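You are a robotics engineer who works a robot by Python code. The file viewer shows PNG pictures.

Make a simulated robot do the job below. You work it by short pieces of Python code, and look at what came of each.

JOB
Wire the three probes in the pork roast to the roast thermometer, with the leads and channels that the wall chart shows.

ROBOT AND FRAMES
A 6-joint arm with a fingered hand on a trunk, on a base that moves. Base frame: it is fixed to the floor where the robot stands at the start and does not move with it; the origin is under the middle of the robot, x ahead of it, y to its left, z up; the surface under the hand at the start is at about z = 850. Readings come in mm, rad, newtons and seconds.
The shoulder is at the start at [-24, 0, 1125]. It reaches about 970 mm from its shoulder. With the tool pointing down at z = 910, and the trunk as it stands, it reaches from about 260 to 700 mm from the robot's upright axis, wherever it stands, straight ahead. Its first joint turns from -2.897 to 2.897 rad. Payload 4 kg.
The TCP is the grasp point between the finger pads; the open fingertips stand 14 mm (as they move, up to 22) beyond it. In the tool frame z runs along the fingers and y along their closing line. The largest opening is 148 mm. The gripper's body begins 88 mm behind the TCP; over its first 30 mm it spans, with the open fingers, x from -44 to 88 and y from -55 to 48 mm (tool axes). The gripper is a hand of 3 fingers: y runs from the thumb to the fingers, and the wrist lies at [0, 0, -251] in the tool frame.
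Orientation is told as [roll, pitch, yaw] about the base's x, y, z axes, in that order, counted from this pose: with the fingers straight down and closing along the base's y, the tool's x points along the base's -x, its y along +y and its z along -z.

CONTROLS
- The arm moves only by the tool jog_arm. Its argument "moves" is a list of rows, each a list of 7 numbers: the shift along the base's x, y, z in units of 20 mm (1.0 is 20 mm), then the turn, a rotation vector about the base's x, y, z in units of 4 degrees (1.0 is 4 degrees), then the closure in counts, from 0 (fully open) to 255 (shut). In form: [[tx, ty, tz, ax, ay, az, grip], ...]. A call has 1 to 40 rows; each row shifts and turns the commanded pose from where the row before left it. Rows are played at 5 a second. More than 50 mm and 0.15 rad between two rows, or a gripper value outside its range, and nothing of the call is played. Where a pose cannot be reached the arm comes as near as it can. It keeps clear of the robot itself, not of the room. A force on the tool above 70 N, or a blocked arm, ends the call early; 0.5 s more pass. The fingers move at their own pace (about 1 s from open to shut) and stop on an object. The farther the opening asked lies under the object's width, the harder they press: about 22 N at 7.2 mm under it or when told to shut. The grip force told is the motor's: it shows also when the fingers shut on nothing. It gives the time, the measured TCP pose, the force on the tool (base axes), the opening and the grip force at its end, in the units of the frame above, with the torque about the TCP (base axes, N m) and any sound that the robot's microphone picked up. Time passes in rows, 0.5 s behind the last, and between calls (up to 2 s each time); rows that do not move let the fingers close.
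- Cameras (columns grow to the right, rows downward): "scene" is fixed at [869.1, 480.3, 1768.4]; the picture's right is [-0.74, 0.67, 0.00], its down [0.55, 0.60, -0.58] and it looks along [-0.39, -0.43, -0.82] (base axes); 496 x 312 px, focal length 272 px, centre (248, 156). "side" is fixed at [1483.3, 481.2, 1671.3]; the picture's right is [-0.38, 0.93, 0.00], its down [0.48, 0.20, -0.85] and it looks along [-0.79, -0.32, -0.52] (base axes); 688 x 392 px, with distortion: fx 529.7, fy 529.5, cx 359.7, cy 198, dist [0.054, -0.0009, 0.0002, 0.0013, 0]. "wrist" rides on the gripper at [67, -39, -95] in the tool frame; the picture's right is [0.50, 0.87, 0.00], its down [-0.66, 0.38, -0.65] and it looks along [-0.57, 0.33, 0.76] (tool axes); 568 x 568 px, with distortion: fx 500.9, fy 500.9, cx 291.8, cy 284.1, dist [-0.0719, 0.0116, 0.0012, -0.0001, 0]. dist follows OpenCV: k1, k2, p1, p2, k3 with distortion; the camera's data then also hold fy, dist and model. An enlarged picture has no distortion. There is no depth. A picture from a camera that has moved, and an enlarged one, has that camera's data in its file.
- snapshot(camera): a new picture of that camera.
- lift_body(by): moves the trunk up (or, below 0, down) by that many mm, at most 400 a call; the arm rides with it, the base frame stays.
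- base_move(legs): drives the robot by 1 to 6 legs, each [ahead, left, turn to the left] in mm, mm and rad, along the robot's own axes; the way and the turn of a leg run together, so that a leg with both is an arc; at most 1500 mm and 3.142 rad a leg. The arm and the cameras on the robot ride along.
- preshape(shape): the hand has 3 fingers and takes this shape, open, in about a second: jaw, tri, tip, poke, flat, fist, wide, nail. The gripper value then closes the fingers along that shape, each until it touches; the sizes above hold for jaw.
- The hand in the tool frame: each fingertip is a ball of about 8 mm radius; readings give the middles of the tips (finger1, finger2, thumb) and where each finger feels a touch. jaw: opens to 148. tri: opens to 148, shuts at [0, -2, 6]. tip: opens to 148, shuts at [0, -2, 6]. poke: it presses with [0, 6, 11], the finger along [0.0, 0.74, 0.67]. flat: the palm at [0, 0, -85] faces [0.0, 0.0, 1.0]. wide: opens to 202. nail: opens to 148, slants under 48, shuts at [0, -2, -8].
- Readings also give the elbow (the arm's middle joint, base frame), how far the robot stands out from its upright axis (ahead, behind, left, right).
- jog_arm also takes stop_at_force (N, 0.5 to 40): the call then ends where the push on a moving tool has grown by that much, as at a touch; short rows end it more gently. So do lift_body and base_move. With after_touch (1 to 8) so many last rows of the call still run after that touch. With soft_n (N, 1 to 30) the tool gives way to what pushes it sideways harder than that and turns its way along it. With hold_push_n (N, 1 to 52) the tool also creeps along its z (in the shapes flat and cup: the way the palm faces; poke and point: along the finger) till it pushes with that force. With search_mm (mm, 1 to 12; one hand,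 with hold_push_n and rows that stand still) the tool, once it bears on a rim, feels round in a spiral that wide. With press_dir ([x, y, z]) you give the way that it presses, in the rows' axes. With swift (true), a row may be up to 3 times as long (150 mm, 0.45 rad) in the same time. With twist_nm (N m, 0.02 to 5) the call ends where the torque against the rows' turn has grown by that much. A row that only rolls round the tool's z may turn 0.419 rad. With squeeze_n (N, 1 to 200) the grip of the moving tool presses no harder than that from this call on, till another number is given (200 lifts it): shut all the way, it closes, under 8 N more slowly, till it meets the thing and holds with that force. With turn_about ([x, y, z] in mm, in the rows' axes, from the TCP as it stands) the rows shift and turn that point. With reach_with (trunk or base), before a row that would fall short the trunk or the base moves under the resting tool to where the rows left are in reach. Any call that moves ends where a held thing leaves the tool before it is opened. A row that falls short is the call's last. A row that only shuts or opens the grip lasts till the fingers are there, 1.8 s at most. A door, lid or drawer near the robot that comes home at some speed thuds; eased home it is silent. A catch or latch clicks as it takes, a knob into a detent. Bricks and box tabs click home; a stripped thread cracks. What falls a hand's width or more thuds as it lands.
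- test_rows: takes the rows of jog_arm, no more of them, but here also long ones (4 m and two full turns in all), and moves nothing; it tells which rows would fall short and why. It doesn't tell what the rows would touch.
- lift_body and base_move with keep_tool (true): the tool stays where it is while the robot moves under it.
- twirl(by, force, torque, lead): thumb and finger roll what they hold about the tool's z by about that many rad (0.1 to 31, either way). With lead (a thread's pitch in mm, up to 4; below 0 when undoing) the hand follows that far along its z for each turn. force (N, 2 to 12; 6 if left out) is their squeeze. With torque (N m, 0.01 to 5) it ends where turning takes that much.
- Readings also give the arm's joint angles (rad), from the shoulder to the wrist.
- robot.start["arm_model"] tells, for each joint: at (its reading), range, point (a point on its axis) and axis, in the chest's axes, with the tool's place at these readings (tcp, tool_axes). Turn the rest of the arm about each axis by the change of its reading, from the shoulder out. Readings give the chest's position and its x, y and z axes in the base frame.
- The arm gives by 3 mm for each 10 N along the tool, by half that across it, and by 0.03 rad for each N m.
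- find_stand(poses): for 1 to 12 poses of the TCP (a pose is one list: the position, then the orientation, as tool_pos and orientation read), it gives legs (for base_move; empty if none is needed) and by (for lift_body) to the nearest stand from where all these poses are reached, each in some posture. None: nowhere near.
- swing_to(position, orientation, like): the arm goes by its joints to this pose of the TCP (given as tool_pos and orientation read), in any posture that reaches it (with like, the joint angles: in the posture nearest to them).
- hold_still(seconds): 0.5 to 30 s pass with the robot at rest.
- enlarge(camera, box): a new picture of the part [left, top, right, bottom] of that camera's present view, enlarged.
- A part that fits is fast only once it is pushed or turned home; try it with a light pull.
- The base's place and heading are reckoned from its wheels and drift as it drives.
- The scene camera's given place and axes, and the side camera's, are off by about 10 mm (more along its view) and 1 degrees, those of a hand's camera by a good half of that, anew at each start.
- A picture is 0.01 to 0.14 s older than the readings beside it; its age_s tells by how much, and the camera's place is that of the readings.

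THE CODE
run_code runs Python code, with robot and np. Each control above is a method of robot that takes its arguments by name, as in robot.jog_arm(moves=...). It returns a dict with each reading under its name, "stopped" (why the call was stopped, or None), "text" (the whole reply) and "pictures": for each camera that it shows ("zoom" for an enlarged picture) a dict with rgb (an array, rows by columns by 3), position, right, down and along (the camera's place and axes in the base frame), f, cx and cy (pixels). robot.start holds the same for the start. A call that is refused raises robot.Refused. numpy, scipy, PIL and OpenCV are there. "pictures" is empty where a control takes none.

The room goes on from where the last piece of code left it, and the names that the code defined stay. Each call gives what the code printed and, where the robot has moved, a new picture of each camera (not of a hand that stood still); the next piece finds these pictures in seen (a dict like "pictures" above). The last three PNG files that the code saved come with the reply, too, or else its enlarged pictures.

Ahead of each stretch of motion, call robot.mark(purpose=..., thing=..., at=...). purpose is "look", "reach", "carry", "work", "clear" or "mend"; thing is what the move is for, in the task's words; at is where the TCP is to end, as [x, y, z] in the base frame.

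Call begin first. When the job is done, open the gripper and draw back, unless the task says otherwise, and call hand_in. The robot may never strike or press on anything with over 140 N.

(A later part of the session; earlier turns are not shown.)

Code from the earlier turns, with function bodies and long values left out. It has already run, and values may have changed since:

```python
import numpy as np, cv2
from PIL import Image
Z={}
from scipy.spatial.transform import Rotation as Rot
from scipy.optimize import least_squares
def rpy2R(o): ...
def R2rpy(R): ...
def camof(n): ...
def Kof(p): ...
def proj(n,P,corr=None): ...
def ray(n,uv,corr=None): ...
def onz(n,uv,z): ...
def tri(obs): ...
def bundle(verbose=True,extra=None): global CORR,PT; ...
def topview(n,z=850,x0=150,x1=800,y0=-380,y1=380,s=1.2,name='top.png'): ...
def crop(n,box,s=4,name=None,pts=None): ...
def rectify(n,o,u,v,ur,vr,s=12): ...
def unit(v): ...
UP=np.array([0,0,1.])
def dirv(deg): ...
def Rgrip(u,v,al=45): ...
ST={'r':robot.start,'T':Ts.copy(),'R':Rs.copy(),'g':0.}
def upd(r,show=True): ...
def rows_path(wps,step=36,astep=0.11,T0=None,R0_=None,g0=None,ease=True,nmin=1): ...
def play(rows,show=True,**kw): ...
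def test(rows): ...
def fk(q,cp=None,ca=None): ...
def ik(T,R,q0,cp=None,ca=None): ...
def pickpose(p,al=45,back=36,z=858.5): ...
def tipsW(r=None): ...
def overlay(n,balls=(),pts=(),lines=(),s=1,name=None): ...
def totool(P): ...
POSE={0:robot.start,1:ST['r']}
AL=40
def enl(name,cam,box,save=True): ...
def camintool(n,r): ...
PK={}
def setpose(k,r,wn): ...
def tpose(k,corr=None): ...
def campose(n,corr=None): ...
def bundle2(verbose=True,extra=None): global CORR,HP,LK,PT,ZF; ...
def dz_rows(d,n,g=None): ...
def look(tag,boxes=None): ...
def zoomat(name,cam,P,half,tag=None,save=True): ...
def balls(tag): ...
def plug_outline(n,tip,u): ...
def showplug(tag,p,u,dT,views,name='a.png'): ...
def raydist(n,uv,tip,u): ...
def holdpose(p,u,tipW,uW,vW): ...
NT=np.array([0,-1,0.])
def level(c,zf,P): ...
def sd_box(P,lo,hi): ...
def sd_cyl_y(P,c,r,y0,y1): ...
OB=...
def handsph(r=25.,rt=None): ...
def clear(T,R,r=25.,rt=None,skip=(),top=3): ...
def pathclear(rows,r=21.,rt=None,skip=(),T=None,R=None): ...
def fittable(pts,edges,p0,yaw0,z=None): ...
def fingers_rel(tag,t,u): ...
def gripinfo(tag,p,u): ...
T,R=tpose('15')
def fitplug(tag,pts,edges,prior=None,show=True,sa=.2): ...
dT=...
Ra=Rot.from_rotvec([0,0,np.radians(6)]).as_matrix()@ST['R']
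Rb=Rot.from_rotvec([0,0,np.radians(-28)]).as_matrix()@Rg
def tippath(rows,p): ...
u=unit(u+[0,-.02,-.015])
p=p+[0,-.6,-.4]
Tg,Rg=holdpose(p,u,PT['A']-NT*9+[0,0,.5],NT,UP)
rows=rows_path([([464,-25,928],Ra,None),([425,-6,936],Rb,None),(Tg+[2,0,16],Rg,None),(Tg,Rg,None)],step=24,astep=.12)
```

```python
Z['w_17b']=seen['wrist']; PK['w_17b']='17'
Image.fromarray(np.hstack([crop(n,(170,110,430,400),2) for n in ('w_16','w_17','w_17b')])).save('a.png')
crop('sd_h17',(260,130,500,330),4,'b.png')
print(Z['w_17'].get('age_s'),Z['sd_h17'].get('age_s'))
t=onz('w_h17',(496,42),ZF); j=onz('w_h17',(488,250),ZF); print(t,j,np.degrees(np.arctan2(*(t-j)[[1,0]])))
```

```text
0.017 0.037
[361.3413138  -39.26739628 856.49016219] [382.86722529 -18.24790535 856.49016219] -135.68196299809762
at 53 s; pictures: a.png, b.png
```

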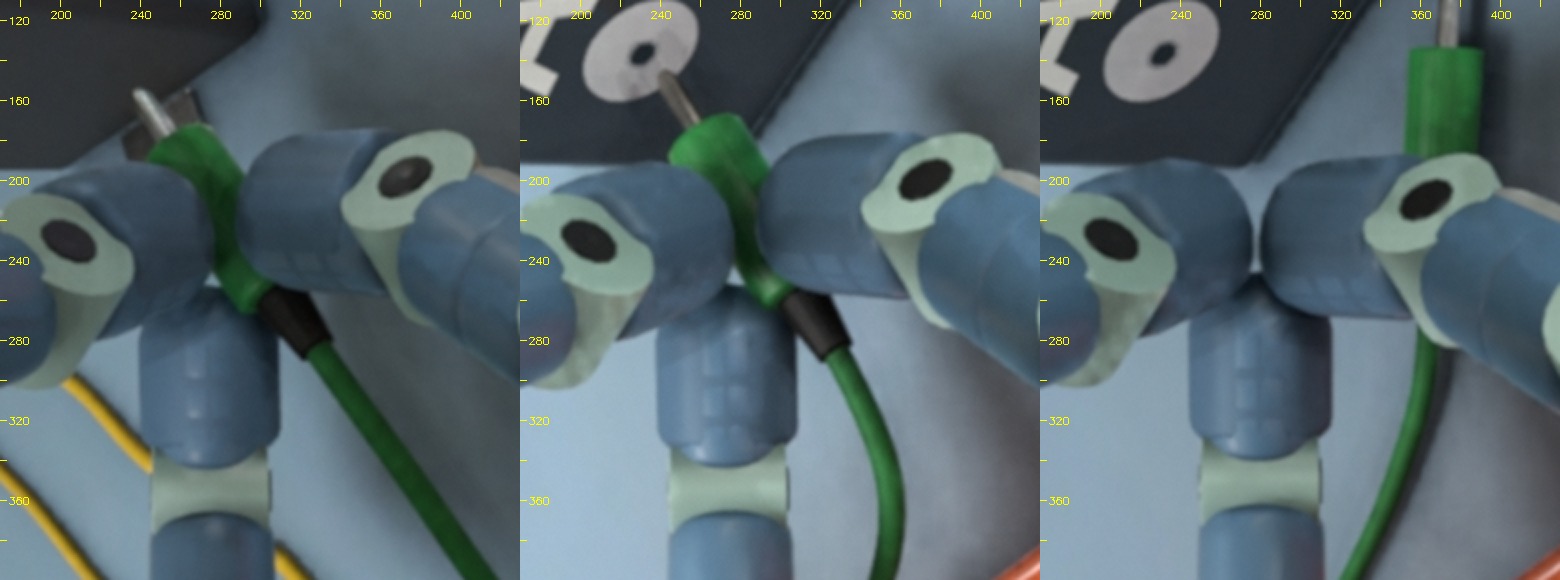

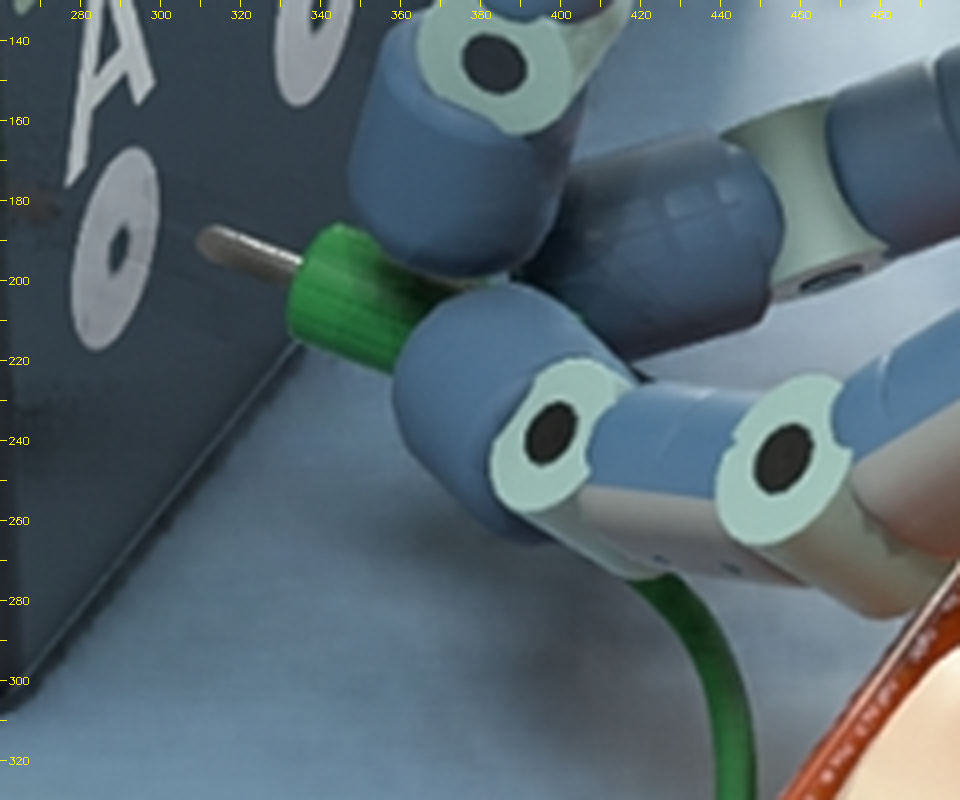

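```python
enl('w_h17c','wrist',[260,60,500,300]); PK['w_h17c']='17'
enl('sd_h17c','side',[310,180,400,250]); enl('sd_tab','side',[165,145,500,370]); topview('sd_tab',852,name='b.png')
t,yaw=fittable([('w_h17',(496,42),0)],[('w_h17',(449,150),6),('w_h17',(446,245),6),('w_h17',(532,150),6),('w_h17',(526,245),6)],t,-135.7)
u=dirv(yaw); res=[]
for back in (26,28,30,32,34):
  for al in (40,45,50,55,60):
    for yw in range(-140,-88,4):
        R=Rgrip(dirv(yw),UP,al); c=t-u*back; c[2]=859
        rr=17/np.cos(np.radians(yw-yaw))/.866
        T=c-R@np.array([0,rr/2,5.7]); cl=clear(T,R,rr,top=2)
        res.append((cl[0][0],back,al,yw,round(rr,1),cl))
for al in (40,45,50,55,60):
  for yw in range(-140,-88,4):
    b=max(x for x in res if x[2]==al and x[3]==yw)
    if b[0]>-3: print(b)
```

```text
tip [ 361.4  -39.3 -136.5] cost 0.2
(-2.8, 26, 45, -104, np.float64(23.3), [(-2.8, 'tray', 'f1prox'), (-1.9, 'therm', 'tdist')])
(-2.3, 28, 45, -100, np.float64(24.4), [(-2.3, 'tray', 'f1prox'), (-2.0, 'therm', 'tdist')])
(-2.2, 32, 45, -96, np.float64(25.8), [(-2.2, 'tray', 'f1prox'), (-1.0, 'therm', 'tdist')])
(-1.6, 34, 45, -92, np.float64(27.5), [(-1.6, 'therm', 'tdist'), (-1.1, 'tray', 'f1prox')])
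(-2.3, 26, 50, -112, np.float64(21.6), [(-2.3, 'tray', 'f1prox'), (-1.0, 'therm', 'tdist')])
(-2.1, 28, 50, -108, np.float64(22.3), [(-2.1, 'tray', 'f1prox'), (-1.0, 'therm', 'tdist')])
(-1.5, 30, 50, -104, np.float64(23.3), [(-1.5, 'tray', 'f1prox'), (-1.2, 'therm', 'tdist')])
(-1.5, 32, 50, -100, np.float64(24.4), [(-1.5, 'therm', 'tdist'), (-0.5, 'tray', 'f1prox')])
(-1.9, 34, 50, -96, np.float64(25.8), [(-1.9, 'therm', 'tdist'), (0.7, 'tray', 'f1prox')])
(-2.9, 26, 55, -132, np.float64(19.7), [(-2.9, 'tray', 'f1mid'), (2.0, 'therm', 'tmid')])
(-2.4, 26, 55, -128, np.float64(19.8), [(-2.4, 'tray', 'f1mid'), (0.9, 'therm', 'tmid')])
(-1.6, 26, 55, -124, np.float64(20.1), [(-1.6, 'tray', 'f1mid'), (-0.3, 'therm', 'tmid')])
(-1.5, 26, 55, -120, np.float64(20.5), [(-1.5, 'therm', 'tmid'), (-0.6, 'tray', 'f1mid')])
(-1.4, 28, 55, -116, np.float64(21.0), [(-1.4, 'therm', 'tmid'), (-0.7, 'tray', 'f1mid')])
(-1.2, 30, 55, -112, np.float64(21.6), [(-1.2, 'therm', 'tmid'), (-0.5, 'tray', 'f1mid')])
(-1.1, 32, 55, -108, np.float64(22.3), [(-1.1, 'therm', 'tmid'), (0.0, 'tray', 'f1mid')])
(-1.0, 34, 55, -104, np.float64(23.3), [(-1.0, 'therm', 'tmid'), (0.8, 'tray', 'f1mid')])
(-2.4, 34, 55, -100, np.float64(24.4), [(-2.4, 'therm', 'tmid'), (2.9, 'tray', 'f1prox')])
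(-0.8, 26, 60, -140, np.float64(19.7), [(-0.8, 'tray', 'f1mid'), (0.3, 'therm', 'tmid')])
(-1.2, 26, 60, -136, np.float64(19.6), [(-1.2, 'therm', 'tmid'), (-0.7, 'tray', 'f1mid')])
(-1.7, 28, 60, -132, np.float64(19.7), [(-1.7, 'tray', 'f1mid'), (-1.3, 'therm', 'tmid')])
(-2.4, 30, 60, -128, np.float64(19.8), [(-2.4, 'tray', 'f1mid'), (-1.4, 'therm', 'tmid')])
(-2.8, 30, 60, -124, np.float64(20.1), [(-2.8, 'therm', 'tmid'), (-1.6, 'tray', 'f1mid')])
(-2.9, 32, 60, -120, np.float64(20.5), [(-2.9, 'therm', 'tmid'), (-1.8, 'tray', 'f1mid')])
at 53 s; pictures: sd_h17c.png, sd_tab.png, b.png
```

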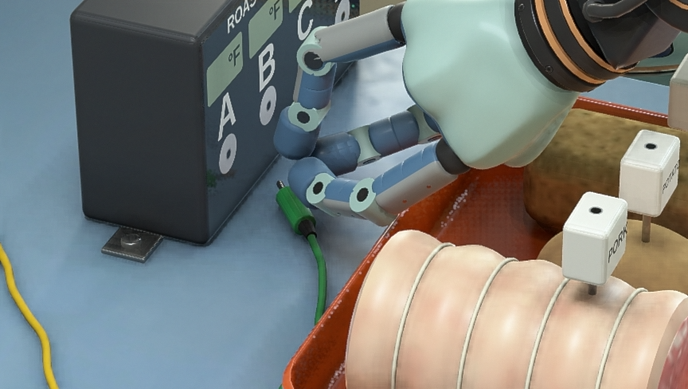

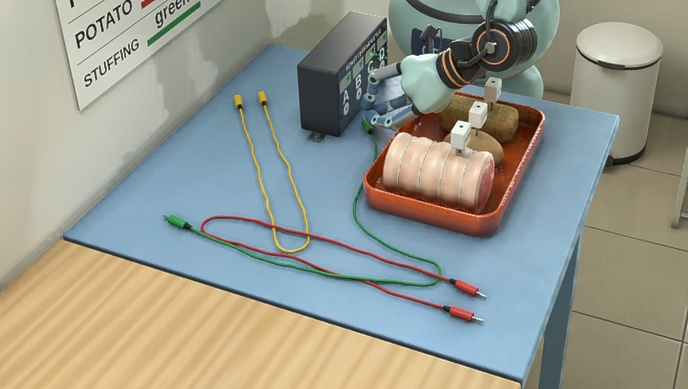

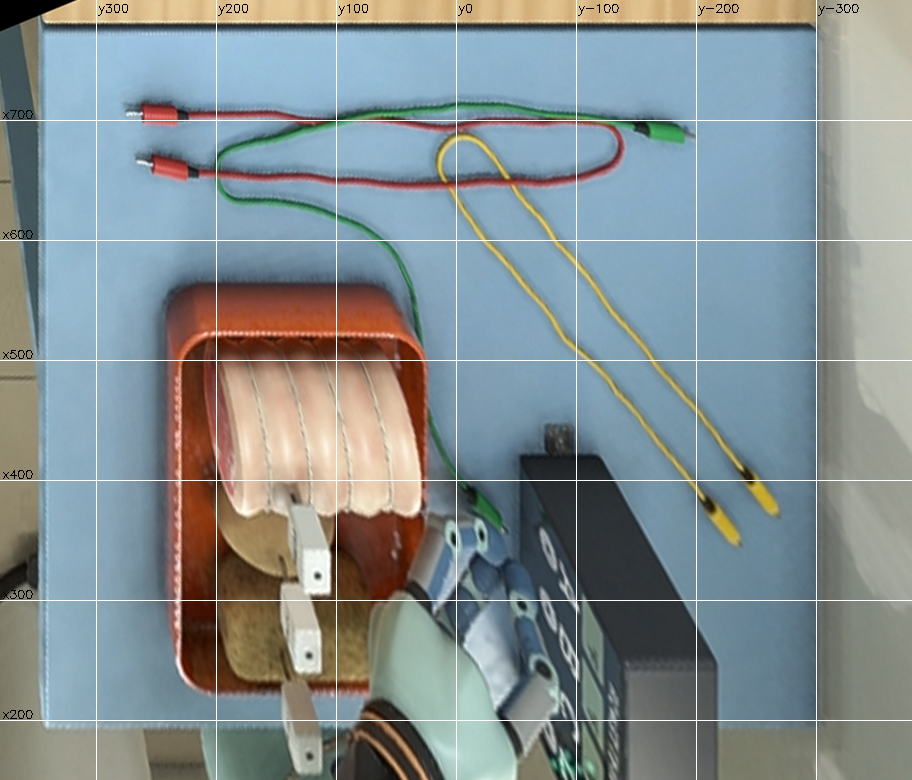

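```python
ST['T'],ST['R']=tpose('17')
best=[]
for back in (30,31,32,33):
  for al in (45,47,50):
    for yw in (-106,-103,-100,-97):
        R=Rgrip(dirv(yw),UP,al); c=t-u*back; c[2]=858.9
        rr=15.0/np.cos(np.radians(yw-yaw))/.866
        T=c-R@np.array([0,rr/2,5.7]); cl=clear(T,R,rr,top=2); best.append((cl[0][0],back,al,yw,round(rr,1),cl))
for b in sorted(best)[::-1][:8]: print(b)
```

```text
(0.6, 32, 50, -97, np.float64(22.4), [(0.6, 'therm', 'tdist'), (0.9, 'tray', 'f1prox')])
(0.4, 30, 50, -100, np.float64(21.5), [(0.4, 'therm', 'tdist'), (0.4, 'tray', 'f1prox')])
(0.3, 33, 50, -97, np.float64(22.4), [(0.3, 'tray', 'f1prox'), (1.3, 'therm', 'tdist')])
(-0.1, 31, 50, -97, np.float64(22.4), [(-0.1, 'therm', 'tdist'), (1.6, 'tray', 'f1prox')])
(-0.3, 31, 50, -100, np.float64(21.5), [(-0.3, 'tray', 'f1prox'), (1.1, 'therm', 'tdist')])
(-0.4, 30, 47, -97, np.float64(22.4), [(-0.4, 'tray', 'f1prox'), (0.4, 'therm', 'tdist')])
(-0.7, 31, 47, -97, np.float64(22.4), [(-0.7, 'tray', 'f1prox'), (1.1, 'therm', 'tdist')])
(-0.8, 30, 50, -97, np.float64(22.4), [(-0.8, 'therm', 'tdist'), (2.2, 'tray', 'f1prox')])
at 53 s; pictures: none, as the robot has not moved
```

```python
AL=49
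Rg=Rgrip(dirv(-100),UP,AL); c=t-u*30.5; c[2]=858.9; Tg=c-Rg@np.array([0,10.75,5.7]); print(Tg)
rows=rows_path([(Tg+[0,3,22],Rg,209),(Tg+[0,1.5,13],Rg,209)],step=10,astep=.09)
for w in rows: w[6]=209
print(pathclear(rows,21.5))
robot.mark(purpose='mend',thing='fallen green plug',at=list(map(float,Tg)))
r=play(rows,stop_at_force=4)
look('18'); T,R=tpose('18'); print(T,Tg-T)
zoomat('w_h18','wrist',T+[0,-10,-15],140,'18'); zoomat('sd_h18','side',T,30)
overlay('w_h18',balls('18'),[t],plug_outline('w_h18',t,u),name='w_h18.png');
```

```text
[382.72219881 -22.60605994 870.25447917]
clearance [(5.5, 'tray', 'f2mid', 0), (8.3, 'tray', 'f1mid', 1), (9.6, 'tray', 'f1mid', 2), (6.7, 'therm', 'tdist', 3), (4.1, 'therm', 'tdist', 4), (3.0, 'therm', 'tdist', 5), (2.7, 'therm', 'tdist', 6)]
(2.7, 'therm', 'tdist', 6)
t: 54.7
tool_pos: [382.2, -20.4, 883.6]
orientation: [-0.71, -0.003, -0.172]
wrist_force: [-0.2, 0.2, -0.1]
torque: [-0.03, 0.02, -0.04]
gripper_width: 26.9
grip_force: 0.1
shape: jaw
fingertips: [[17.2, 10.5, 6.5], [-18.0, 9.9, 6.3], [0.0, -20.5, 5.7]]
joint angles: [-0.312, 0.62, 0.0, 1.977, -0.815, 0.991, -0.421]
elbow: [249.4, 75.1, 1371.5]
joints allow a turn about the tool's z of: [3.316, -2.443]
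trunk travel left (down, up): [-275.0, 42.0]
robot x, y, heading: [0.2, -1.8, -0.001]
stands out: [468.0, 278.0, 356.0, 260.0]
chest position: [-54.3, 0.2, 1128.6]
chest axes: [[0.9912, 0.0, -0.1322], [0.0, 1.0, 0.0], [0.1322, 0.0, 0.9912]]
[381.85074472 -20.47622069 883.64073827] [  0.87145409  -2.12983925 -13.3862591 ]
at 55 s; pictures: scene, wrist, side, sd_h18.png, w_h18.png
```

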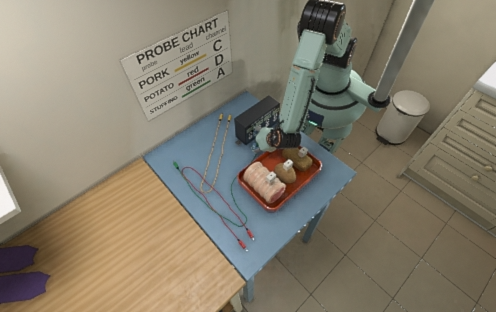

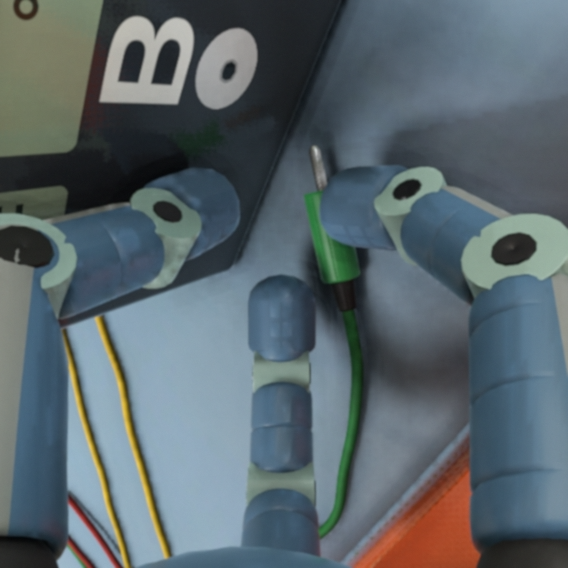

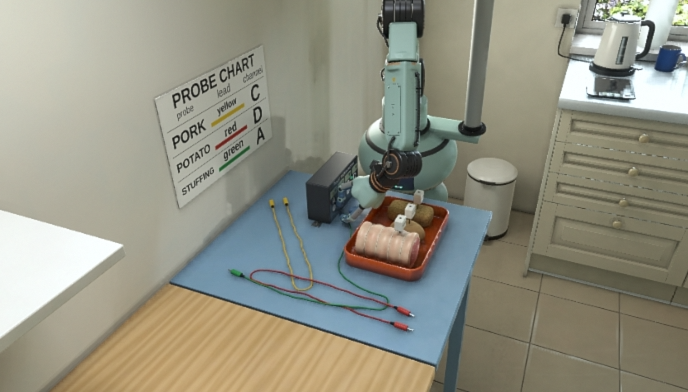

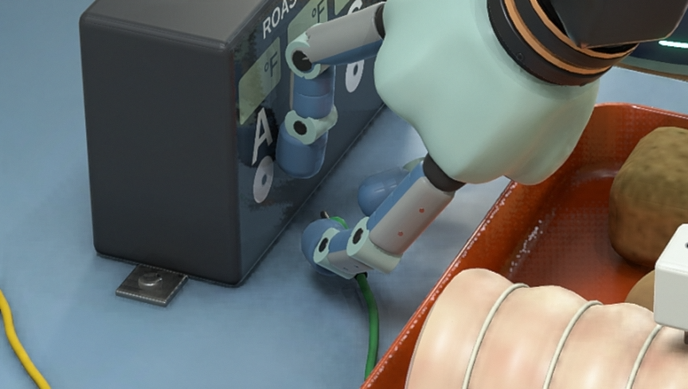

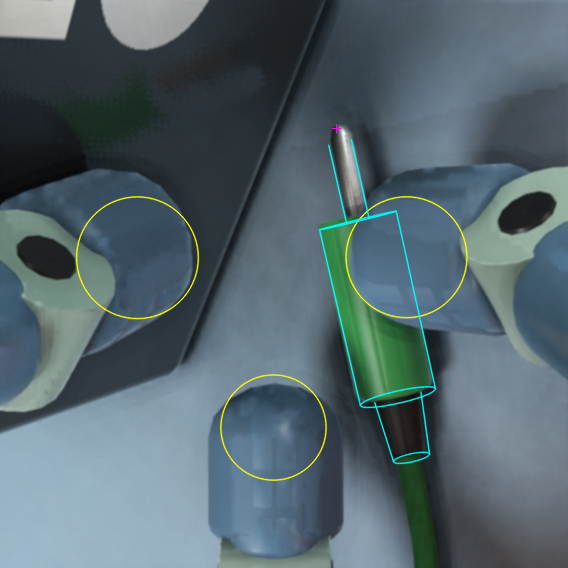

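```python
r=play(dz_rows([0.2,-1.5,-9],3)+dz_rows([0,0,-6],4),stop_at_force=3)
look('19'); T,R=tpose('19'); print(T,[b[0].round(1) for b in balls('19')])
zoomat('w_h19','wrist',T+[0,-10,-10],130,'19')
```

```text
t: 56.8
tool_pos: [382.6, -21.6, 869.8]
orientation: [-0.708, 0.0, -0.171]
wrist_force: [-0.7, 0.3, 0.7]
torque: [0.0, 0.01, 0.01]
gripper_width: 26.1
grip_force: 0.1
shape: jaw
fingertips: [[17.6, 9.6, 6.5], [-18.0, 9.9, 6.3], [0.0, -20.5, 5.7]]
touch: [[42.5, 33.6, -54.3], -, -]
joint angles: [-0.305, 0.651, 0.0, 1.974, -0.833, 0.969, -0.4]
elbow: [255.7, 75.1, 1367.2]
joints allow a turn about the tool's z of: [3.316, -2.618]
trunk travel left (down, up): [-275.0, 42.0]
robot x, y, heading: [0.2, -1.8, -0.001]
stands out: [467.0, 278.0, 356.0, 260.0]
chest position: [-54.3, 0.2, 1128.6]
chest axes: [[0.9912, 0.0, -0.1322], [0.0, 1.0, 0.0], [0.1322, 0.0, 0.9912]]
stopped in row 7: the force on the tool changed by as much as was asked; the commanded pose now lies on the row's line, as far along as the tool got
STOPPED stopped in row 7: the force on the tool changed by as much as was asked; the commanded pose now lies on the row's line, as far along as the tool got
[382.82215514 -21.70727367 869.67012354] [array([366. , -15.7, 858.5]), array([401.2, -21.4, 858.5]), array([379.5, -40.7, 878.7])]
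at 57 s; pictures: scene, wrist, side, w_h19.png
```

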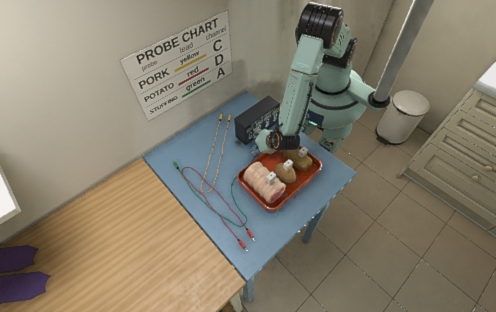

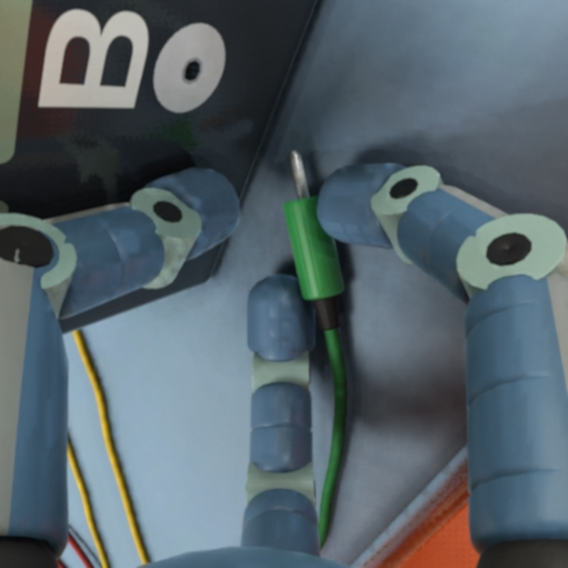

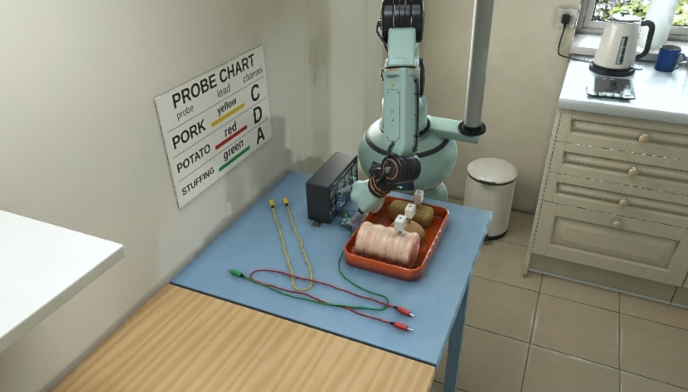

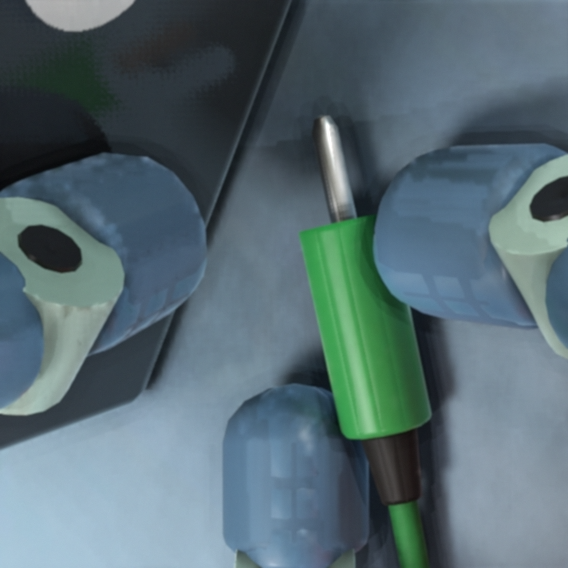

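```python
r=play([[0,-0.3/20,-0.6/20,0,0,0,218],[0,0,-0.6/20,0,0,0,225],[0,0,-0.4/20,0,0,0,231]],squeeze_n=10)
look('20'); T,R=tpose('20'); print(T,[b[0].round(1) for b in balls('20')])
zoomat('w_h20','wrist',T+[0,-10,-10],130,'20'); zoomat('sd_h20','side',T,28)
```

```text
t: 63.0
tool_pos: [382.3, -22.5, 867.9]
orientation: [-0.711, -0.002, -0.173]
wrist_force: [-0.7, 0.0, 0.3]
torque: [0.04, -0.03, 0.0]
gripper_width: 20.4
grip_force: 10.0
shape: jaw
fingertips: [[9.4, 5.1, 3.6], [-9.6, 2.4, 1.8], [0.1, -9.8, 1.8]]
touch: [[5.8, 6.6, 10.7], [-5.6, 4.0, 8.7], -]
joint angles: [-0.307, 0.656, 0.0, 1.972, -0.834, 0.967, -0.396]
elbow: [253.7, 76.0, 1364.5]
joints allow a turn about the tool's z of: [3.316, -2.618]
trunk travel left (down, up): [-275.0, 42.0]
robot x, y, heading: [0.2, -1.8, -0.001]
stands out: [468.0, 278.0, 356.0, 260.0]
chest position: [-54.2, 0.2, 1128.6]
chest axes: [[0.9912, 0.0, -0.1322], [0.0, 1.0, 0.0], [0.1322, 0.0, 0.9912]]
[381.88204676 -22.35107729 867.96248797] [array([372.9, -19.2, 861.9]), array([391.5, -23.4, 865.1]), array([380.3, -30.8, 873. ])]
at 64 s; pictures: scene, wrist, side, w_h20.png, sd_h20.png
```

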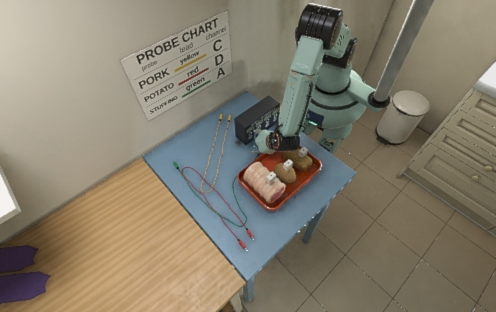

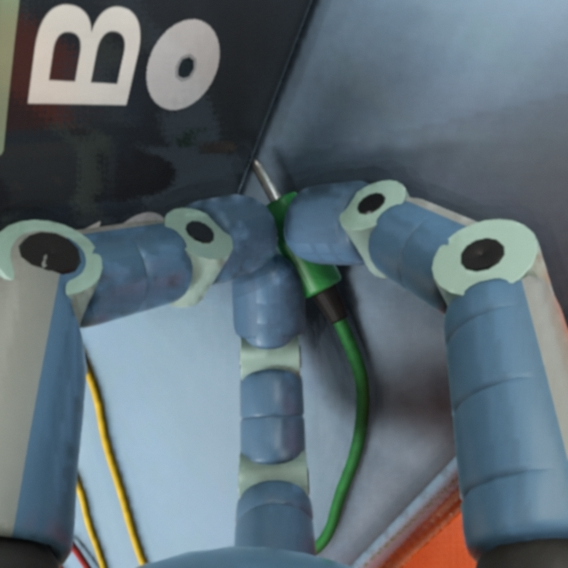

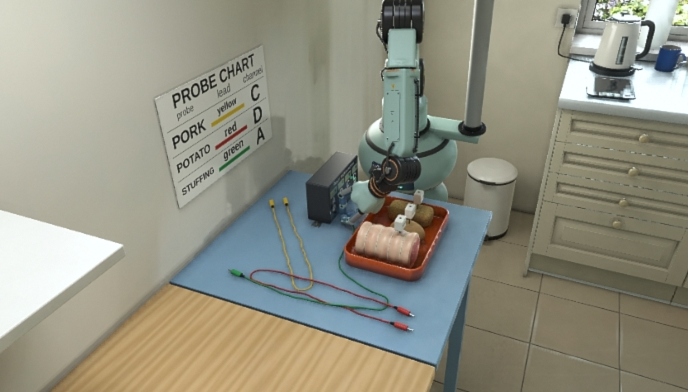

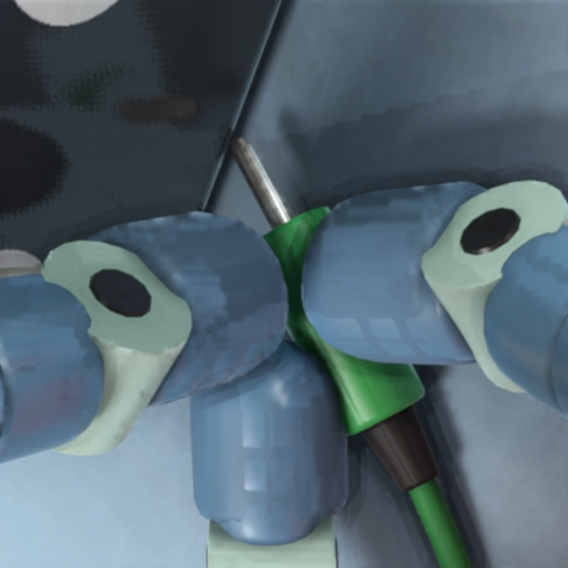

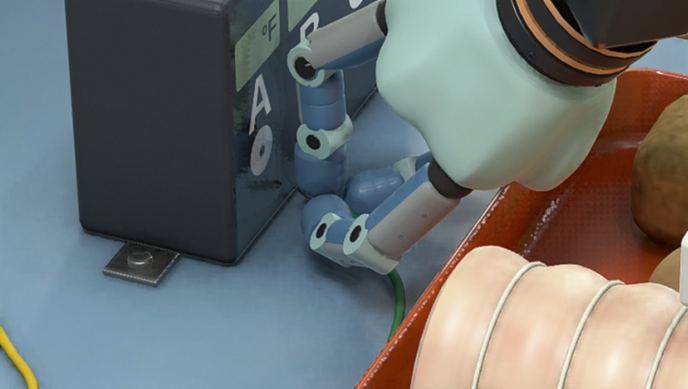

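```python
p,u,dT=fitplug('20',[('w_h20',(237,140),0),('w_h20',(424,485),51.5)],[('w_h20',(345,415),6),('w_h20',(420,378),6),('w_h20',(257,190),1.75),('w_h20',(272,183),1.75)],prior=(np.array([3,-17,26.]),unit([.15,-.755,.656])),sa=.1)
gripinfo('20',p,u); tw=T+R@p; uw=R@u; print(tw,T+R@(p-42*u),np.degrees(np.arctan2(uw[1],uw[0])))
showplug('20',p,u,dT,[('w_h20',1),('sd_h20',2.5)])
```

```text
tip [  9.2 -13.9  24.6] u [ 0.338 -0.748  0.571] alpha 52.6 side 19.8 dT [0. 0. 0.] cost 25.7 sd [0.7 0.4 1.4] [2.8 3.9]
  back 26.2 up 5.1 side 9.6
  back 31.6 up 8.2 side -8.7
  back 19.2 up 15.6 side -2.8
[368.24166328 -46.95631587 858.41328089] [389.00485676 -10.5186635  856.13571932] -119.67570012561133
at 64 s; pictures: a.png
```

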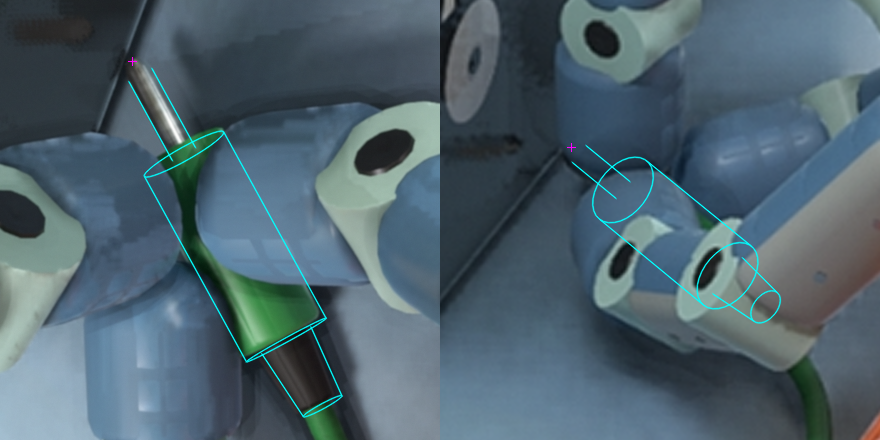

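```python
ST['T'],ST['R']=tpose('20')
pc=ST['T']+ST['R']@np.array([0,3.7,2.7])
Rg=Rot.from_rotvec([0,0,np.radians(17)]).as_matrix()@ST['R']; Tg=pc+[3,0.7,0.3]-Rg@np.array([0,3.7,2.7])
print(Tg+Rg@p,clear(Tg,Rg,12,10),clear(Tg+[0,0,2],Rg,18))
rows=rows_path([(Tg,Rg,None)],astep=.1,nmin=3,ease=False)+[[0,0,1.2/20,0,0,0,221]]
r=play(rows)
look('21'); T,R=tpose('21'); print(T,[b[0].round(1) for b in balls('21')])
zoomat('w_h21','wrist',T+[0,-10,-10],130,'21')
```

```text
[379.33923051 -49.17973387 858.71328089] [(1.6, 'tray', 'f2prox'), (10.6, 'stuffing', 'palm'), (10.6, 'therm', 'tdist')] [(1.3, 'tray', 'f2prox'), (4.6, 'therm', 'tdist'), (12.1, 'stuffing', 'palm')]
t: 66.9
tool_pos: [386.7, -21.2, 869.7]
orientation: [-0.709, -0.002, 0.119]
wrist_force: [0.2, 0.4, 0.7]
torque: [0.04, -0.01, 0.01]
gripper_width: 19.7
grip_force: 0.1
shape: jaw
fingertips: [[14.3, 8.1, 5.3], [-15.0, 7.1, 5.4], [-0.3, -17.3, 6.1]]
touch: [-, [-8.8, 12.2, 4.7], -]
joint angles: [-0.34, 0.604, 0.0, 2.115, -1.093, 0.855, -0.375]
elbow: [239.6, 81.6, 1377.3]
joints allow a turn about the tool's z of: [3.316, -2.618]
trunk travel left (down, up): [-275.0, 42.0]
robot x, y, heading: [0.2, -1.8, -0.001]
stands out: [438.0, 278.0, 356.0, 260.0]
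chest position: [-54.2, 0.1, 1128.6]
chest axes: [[0.9912, 0.0, -0.1322], [0.0, 1.0, 0.0001], [0.1322, -0.0001, 0.9912]]
[386.76956754 -21.81832672 870.07595049] [array([372.3, -20.9, 860.8]), array([401.5, -18.2, 861.4]), array([389.1, -38.8, 876.7])]
at 67 s; pictures: scene, wrist, side, w_h21.png
```

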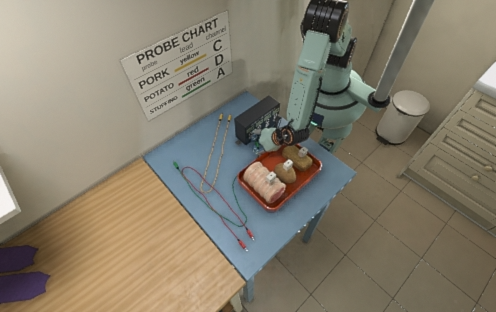

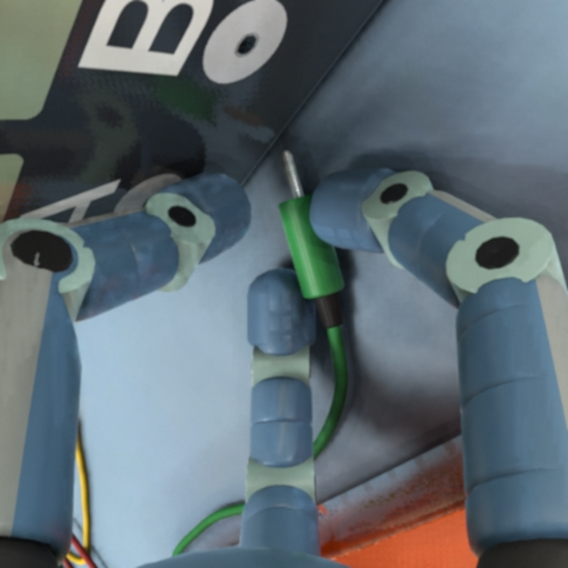

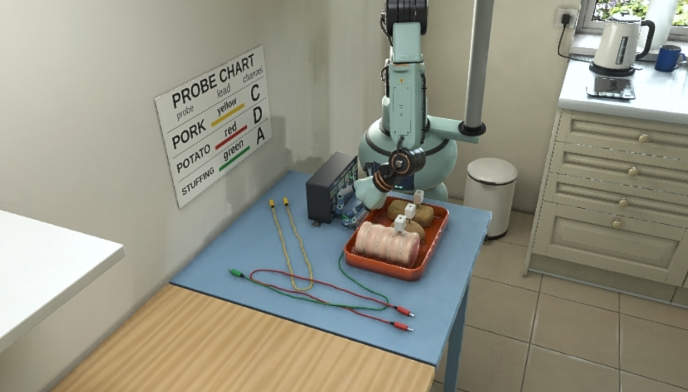

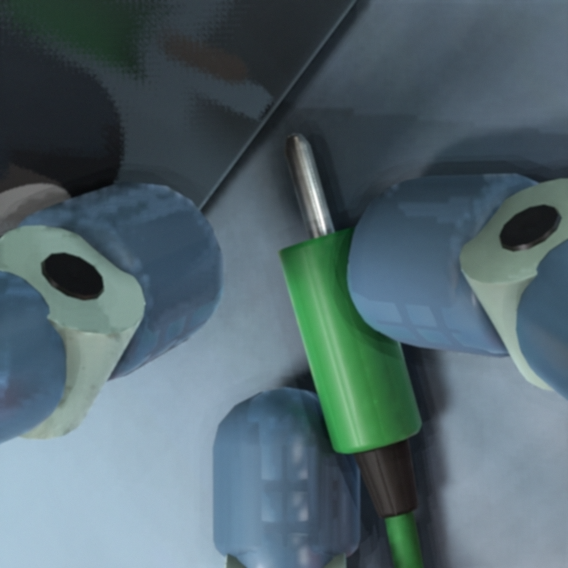

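```python
t,yaw=fittable([('w_h21',(294,133),0),('w_h21',(400,514),51.5)],[('w_h21',(283,260),6),('w_h21',(330,440),6),('w_h21',(417,410),6)],tw,-113)
fingers_rel('21',t,dirv(yaw))
ST['T'],ST['R']=tpose('21')
for yw in (-83,-86,-90,-94):
  for back in (33,35):
    Rg=Rgrip(dirv(yw),UP,49); c=t-dirv(yaw)*back; c[2]=859.3; Tg=c-Rg@np.array([0,8.3,5.6]); print(yw,back,(Tg-T).round(1),clear(Tg,Rg,17.5,top=2))
```

```text
tip [ 373.4  -45.6 -117.3] cost 2.2
  back 21.5 left -12.4 up 4.3
  back 37.3 left 12.4 up 4.9
  back 13.3 left 10.8 up 20.2
-83 33 [ 2.1  2.9 -1.1] [(-1.7, 'tray', 'f2prox'), (7.8, 'therm', 'tdist')]
-83 35 [ 3.   4.7 -1.1] [(-3.4, 'tray', 'f2prox'), (9.5, 'therm', 'tdist')]
-86 33 [ 1.9  2.9 -1.1] [(0.1, 'tray', 'f2prox'), (7.7, 'therm', 'tdist')]
-86 35 [ 2.8  4.7 -1.1] [(-1.6, 'tray', 'f2prox'), (9.4, 'therm', 'tdist')]
-90 33 [ 1.7  2.9 -1.1] [(1.8, 'tray', 'f1prox'), (7.6, 'therm', 'tdist')]
-90 35 [ 2.7  4.7 -1.1] [(0.8, 'tray', 'f1prox'), (9.4, 'therm', 'tdist')]
-94 33 [ 1.6  2.9 -1.1] [(0.1, 'tray', 'f1prox'), (7.7, 'therm', 'tdist')]
-94 35 [ 2.5  4.7 -1.1] [(-1.6, 'tray', 'f1prox'), (9.4, 'therm', 'tdist')]
at 67 s; pictures: none, as the robot has not moved
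```

```python
r=play([[0.3/20,0.8/20,-2.0/20,0,0,0,221],[0,0,-0.8/20,0,0,0,229],[0,0,-0.8/20,0,0,0,237],[0,0,0,0,0,0,238]],squeeze_n=13)
look('22'); T,R=tpose('22'); print(T,[b[0].round(1) for b in balls('22')])
robot.mark(purpose='carry',thing='green lead, first plug to channel A',at=[395,-14,901])
r=play(dz_rows([0,1,4],2),show=False); look('23')
r=upd(robot.hold_still(seconds=6)); look('24')
Image.fromarray(np.hstack([crop(n,(180,110,430,400),2) for n in ('w_22','w_23','w_24')])).save('a.png')
zoomat('w_h24','wrist',tpose('24')[0]+[0,-10,-10],130,'24')
```

```text
t: 69.0
tool_pos: [387.3, -20.1, 867.3]
orientation: [-0.709, -0.002, 0.119]
wrist_force: [0.2, -0.4, 2.2]
torque: [-0.02, -0.04, -0.02]
gripper_width: 12.9
grip_force: 5.6
shape: jaw
fingertips: [[10.8, 3.8, 5.4], [-11.1, 1.7, 4.1], [0.0, -9.3, 3.5]]
touch: [[6.1, 3.5, 7.2], [-6.0, 6.6, 6.3], -]
joint angles: [-0.344, 0.613, 0.0, 2.112, -1.094, 0.853, -0.367]
elbow: [241.0, 82.9, 1377.1]
joints allow a turn about the tool's z of: [3.316, -2.618]
trunk travel left (down, up): [-275.0, 42.0]
robot x, y, heading: [0.2, -1.8, -0.001]
stands out: [436.0, 278.0, 356.0, 260.0]
chest position: [-54.4, 0.2, 1128.6]
chest axes: [[0.9912, 0.0, -0.1321], [0.0, 1.0, 0.0], [0.1321, 0.0, 0.9912]]
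[386.84167887 -19.8496279  867.78734625] [array([376.2, -21.8, 861.2]), array([398. , -19.9, 863.6]), array([387.9, -29.1, 871.2])]
STOPPED stopped in row 2: the held thing left the tool; the commanded pose is now the measured one
t: 75.7
tool_pos: [387.2, -20.1, 867.6]
orientation: [-0.709, 0.0, 0.119]
wrist_force: [0.3, 0.3, 1.1]
mean force: [-0.02, -0.03, 1.15]
torque: [0.02, -0.02, -0.04]
gripper_width: 12.8
grip_force: 5.2
shape: jaw
fingertips: [[10.8, 3.8, 5.4], [-11.1, 1.7, 4.1], [0.0, -9.3, 3.5]]
touch: [[6.2, 4.7, 7.2], [-6.2, 6.0, 4.8], -]
joint angles: [-0.344, 0.613, 0.0, 2.112, -1.093, 0.853, -0.368]
elbow: [241.0, 82.9, 1377.1]
trunk travel left (down, up): [-275.0, 42.0]
robot x, y, heading: [0.2, -1.8, -0.001]
stands out: [436.0, 278.0, 356.0, 260.0]
chest position: [-54.3, 0.2, 1128.6]
chest axes: [[0.9912, 0.0, -0.1322], [0.0, 1.0, 0.0], [0.1322, 0.0, 0.9912]]
at 76 s; pictures: scene, wrist, side, a.png, w_h24.png
```

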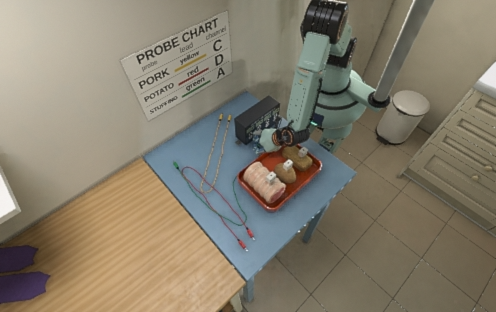

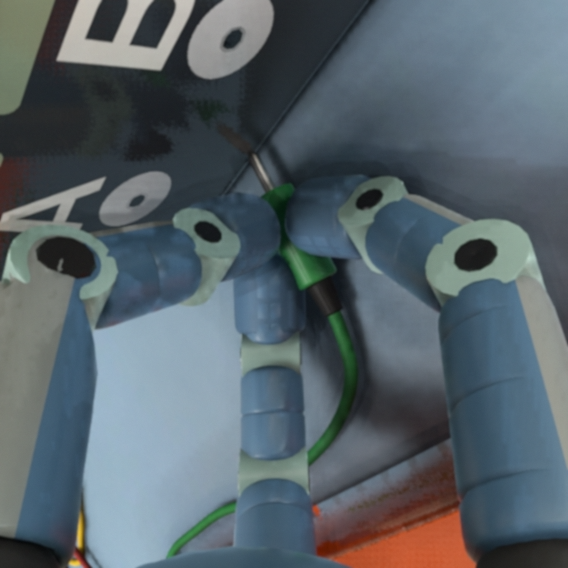

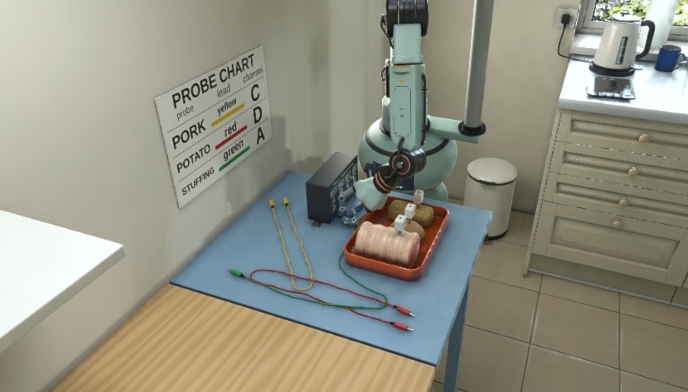

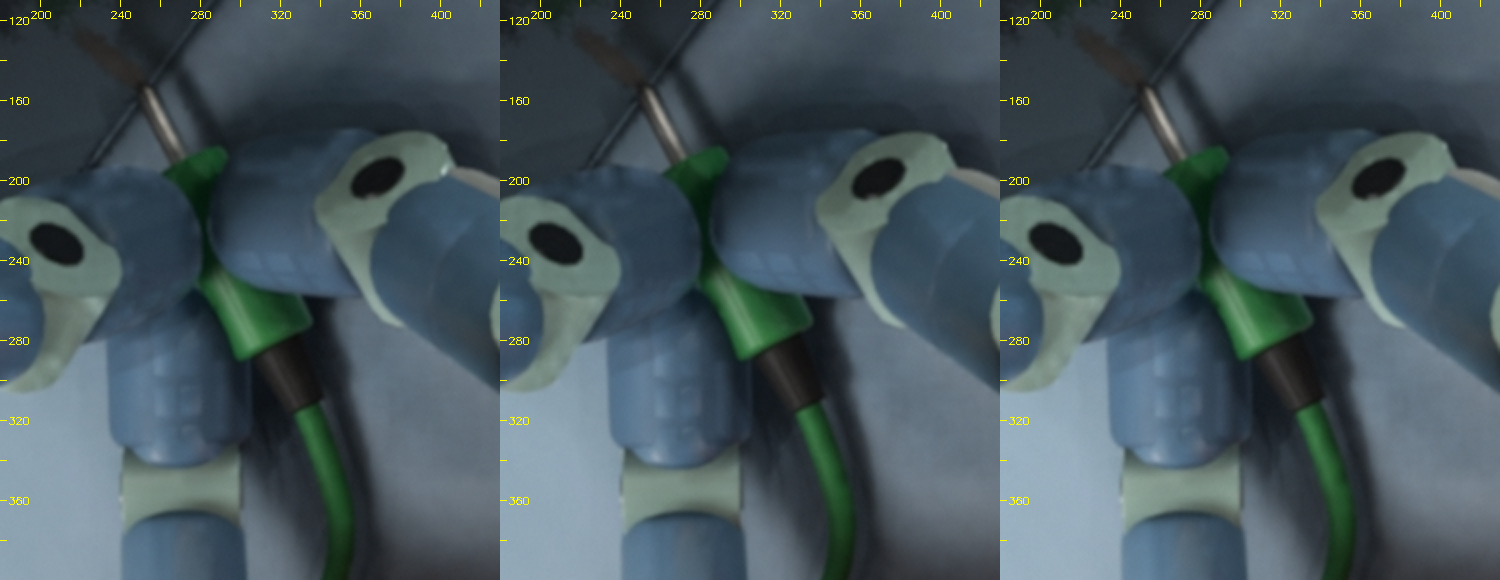

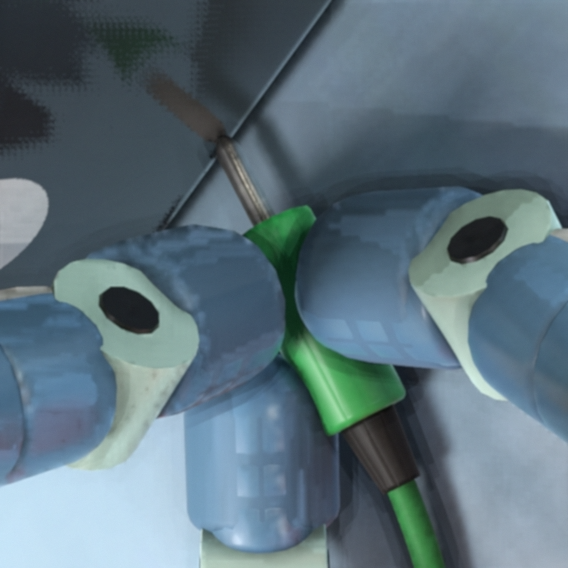

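```python
def held(r):
    tc=r.get('touch')
    return tc is not None and sum(x is not None and not isinstance(x,str) for x in tc[:2])>=1
def go(rows,tries=3,show=False,**kw):
    """play rows; if the slip alarm stops the call though the fingers still touch, go on to the same end pose"""
    T=ST['T'].copy(); R=ST['R'].copy(); pts=[]
    for w in rows:
        T=T+np.array(w[:3])*20; R=Rot.from_rotvec(np.radians(np.array(w[3:6])*4)).as_matrix()@R; pts.append((T.copy(),R.copy(),w[6]))
    while True:
        r=play(rows,show=False,**kw)
        print('t',r['t'],'pos',r['tool_pos'],'F',r['wrist_force'],'grip',r['grip_force'],r['gripper_width'],r['fingertips'],'touch',r.get('touch'),r.get('heard',''))
        if r['stopped'] and 'left the tool' in r['stopped'] and held(r) and tries>0:
            tries-=1; i=int(np.argmin([np.linalg.norm(q[0]-ST['T'])+100*Rot.from_matrix(q[1]@ST['R'].T).magnitude() for q in pts]))
            pts=pts[min(i+1,len(pts)-1):]; T,R=ST['T'],ST['R']; rows=[]
            for q in pts:
                rows.append(list(map(float,list((q[0]-T)/20)+list(np.degrees(Rot.from_matrix(q[1]@R.T).as_rotvec())/4)+[q[2]]))); T,R=q[0],q[1]
            continue
        return r
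print(ST['r'].get('touch'))
r=go([[0,0.5/20,0,0,0,0,243],[0,0.7/20,2/20,0,0,0,243],[0,0.8/20,3/20,0,0,0,243]],squeeze_n=10.5); look('25')
r=upd(robot.hold_still(seconds=6)); look('26')
Image.fromarray(np.hstack([crop(n,(180,110,430,400),2) for n in ('w_24','w_25','w_26')])).save('a.png')
zoomat('w_h26','wrist',tpose('26')[0]+[0,-10,-10],130,'26')
```

```text
[[6.2, 4.7, 7.2], [-6.2, 6.0, 4.8], None]
t 81.6 pos [386.4, -18.1, 872.6] F [-0.6, 0.3, -0.1] grip 8.0 10.9 [[9.8, 4.5, 4.9], [-9.3, 2.8, 3.8], [0.1, -7.8, 4.0]] touch [[6.6, 6.9, 12.3], [-6.4, 4.4, 9.7], None] 
t: 87.6
tool_pos: [386.4, -18.1, 872.6]
orientation: [-0.709, 0.0, 0.119]
wrist_force: [-0.6, -0.1, -0.1]
mean force: [0.13, 0.0, -0.16]
torque: [-0.03, -0.02, -0.01]
gripper_width: 11.9
grip_force: 10.9
shape: jaw
fingertips: [[9.7, 3.9, 3.5], [-9.8, 0.7, 4.1], [0.0, -5.7, 2.1]]
touch: [[6.1, 5.9, 11.1], [-6.0, 3.0, 9.0], -]
joint angles: [-0.347, 0.6, 0.0, 2.112, -1.082, 0.86, -0.38]
elbow: [240.2, 83.8, 1379.4]
trunk travel left (down, up): [-275.0, 42.0]
robot x, y, heading: [0.2, -1.8, -0.001]
stands out: [435.0, 278.0, 356.0, 260.0]
chest position: [-54.2, 0.2, 1128.6]
chest axes: [[0.9912, 0.0, -0.1322], [0.0, 1.0, 0.0], [0.1322, 0.0, 0.9912]]
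at 88 s; pictures: scene, wrist, side, a.png, w_h26.png
```

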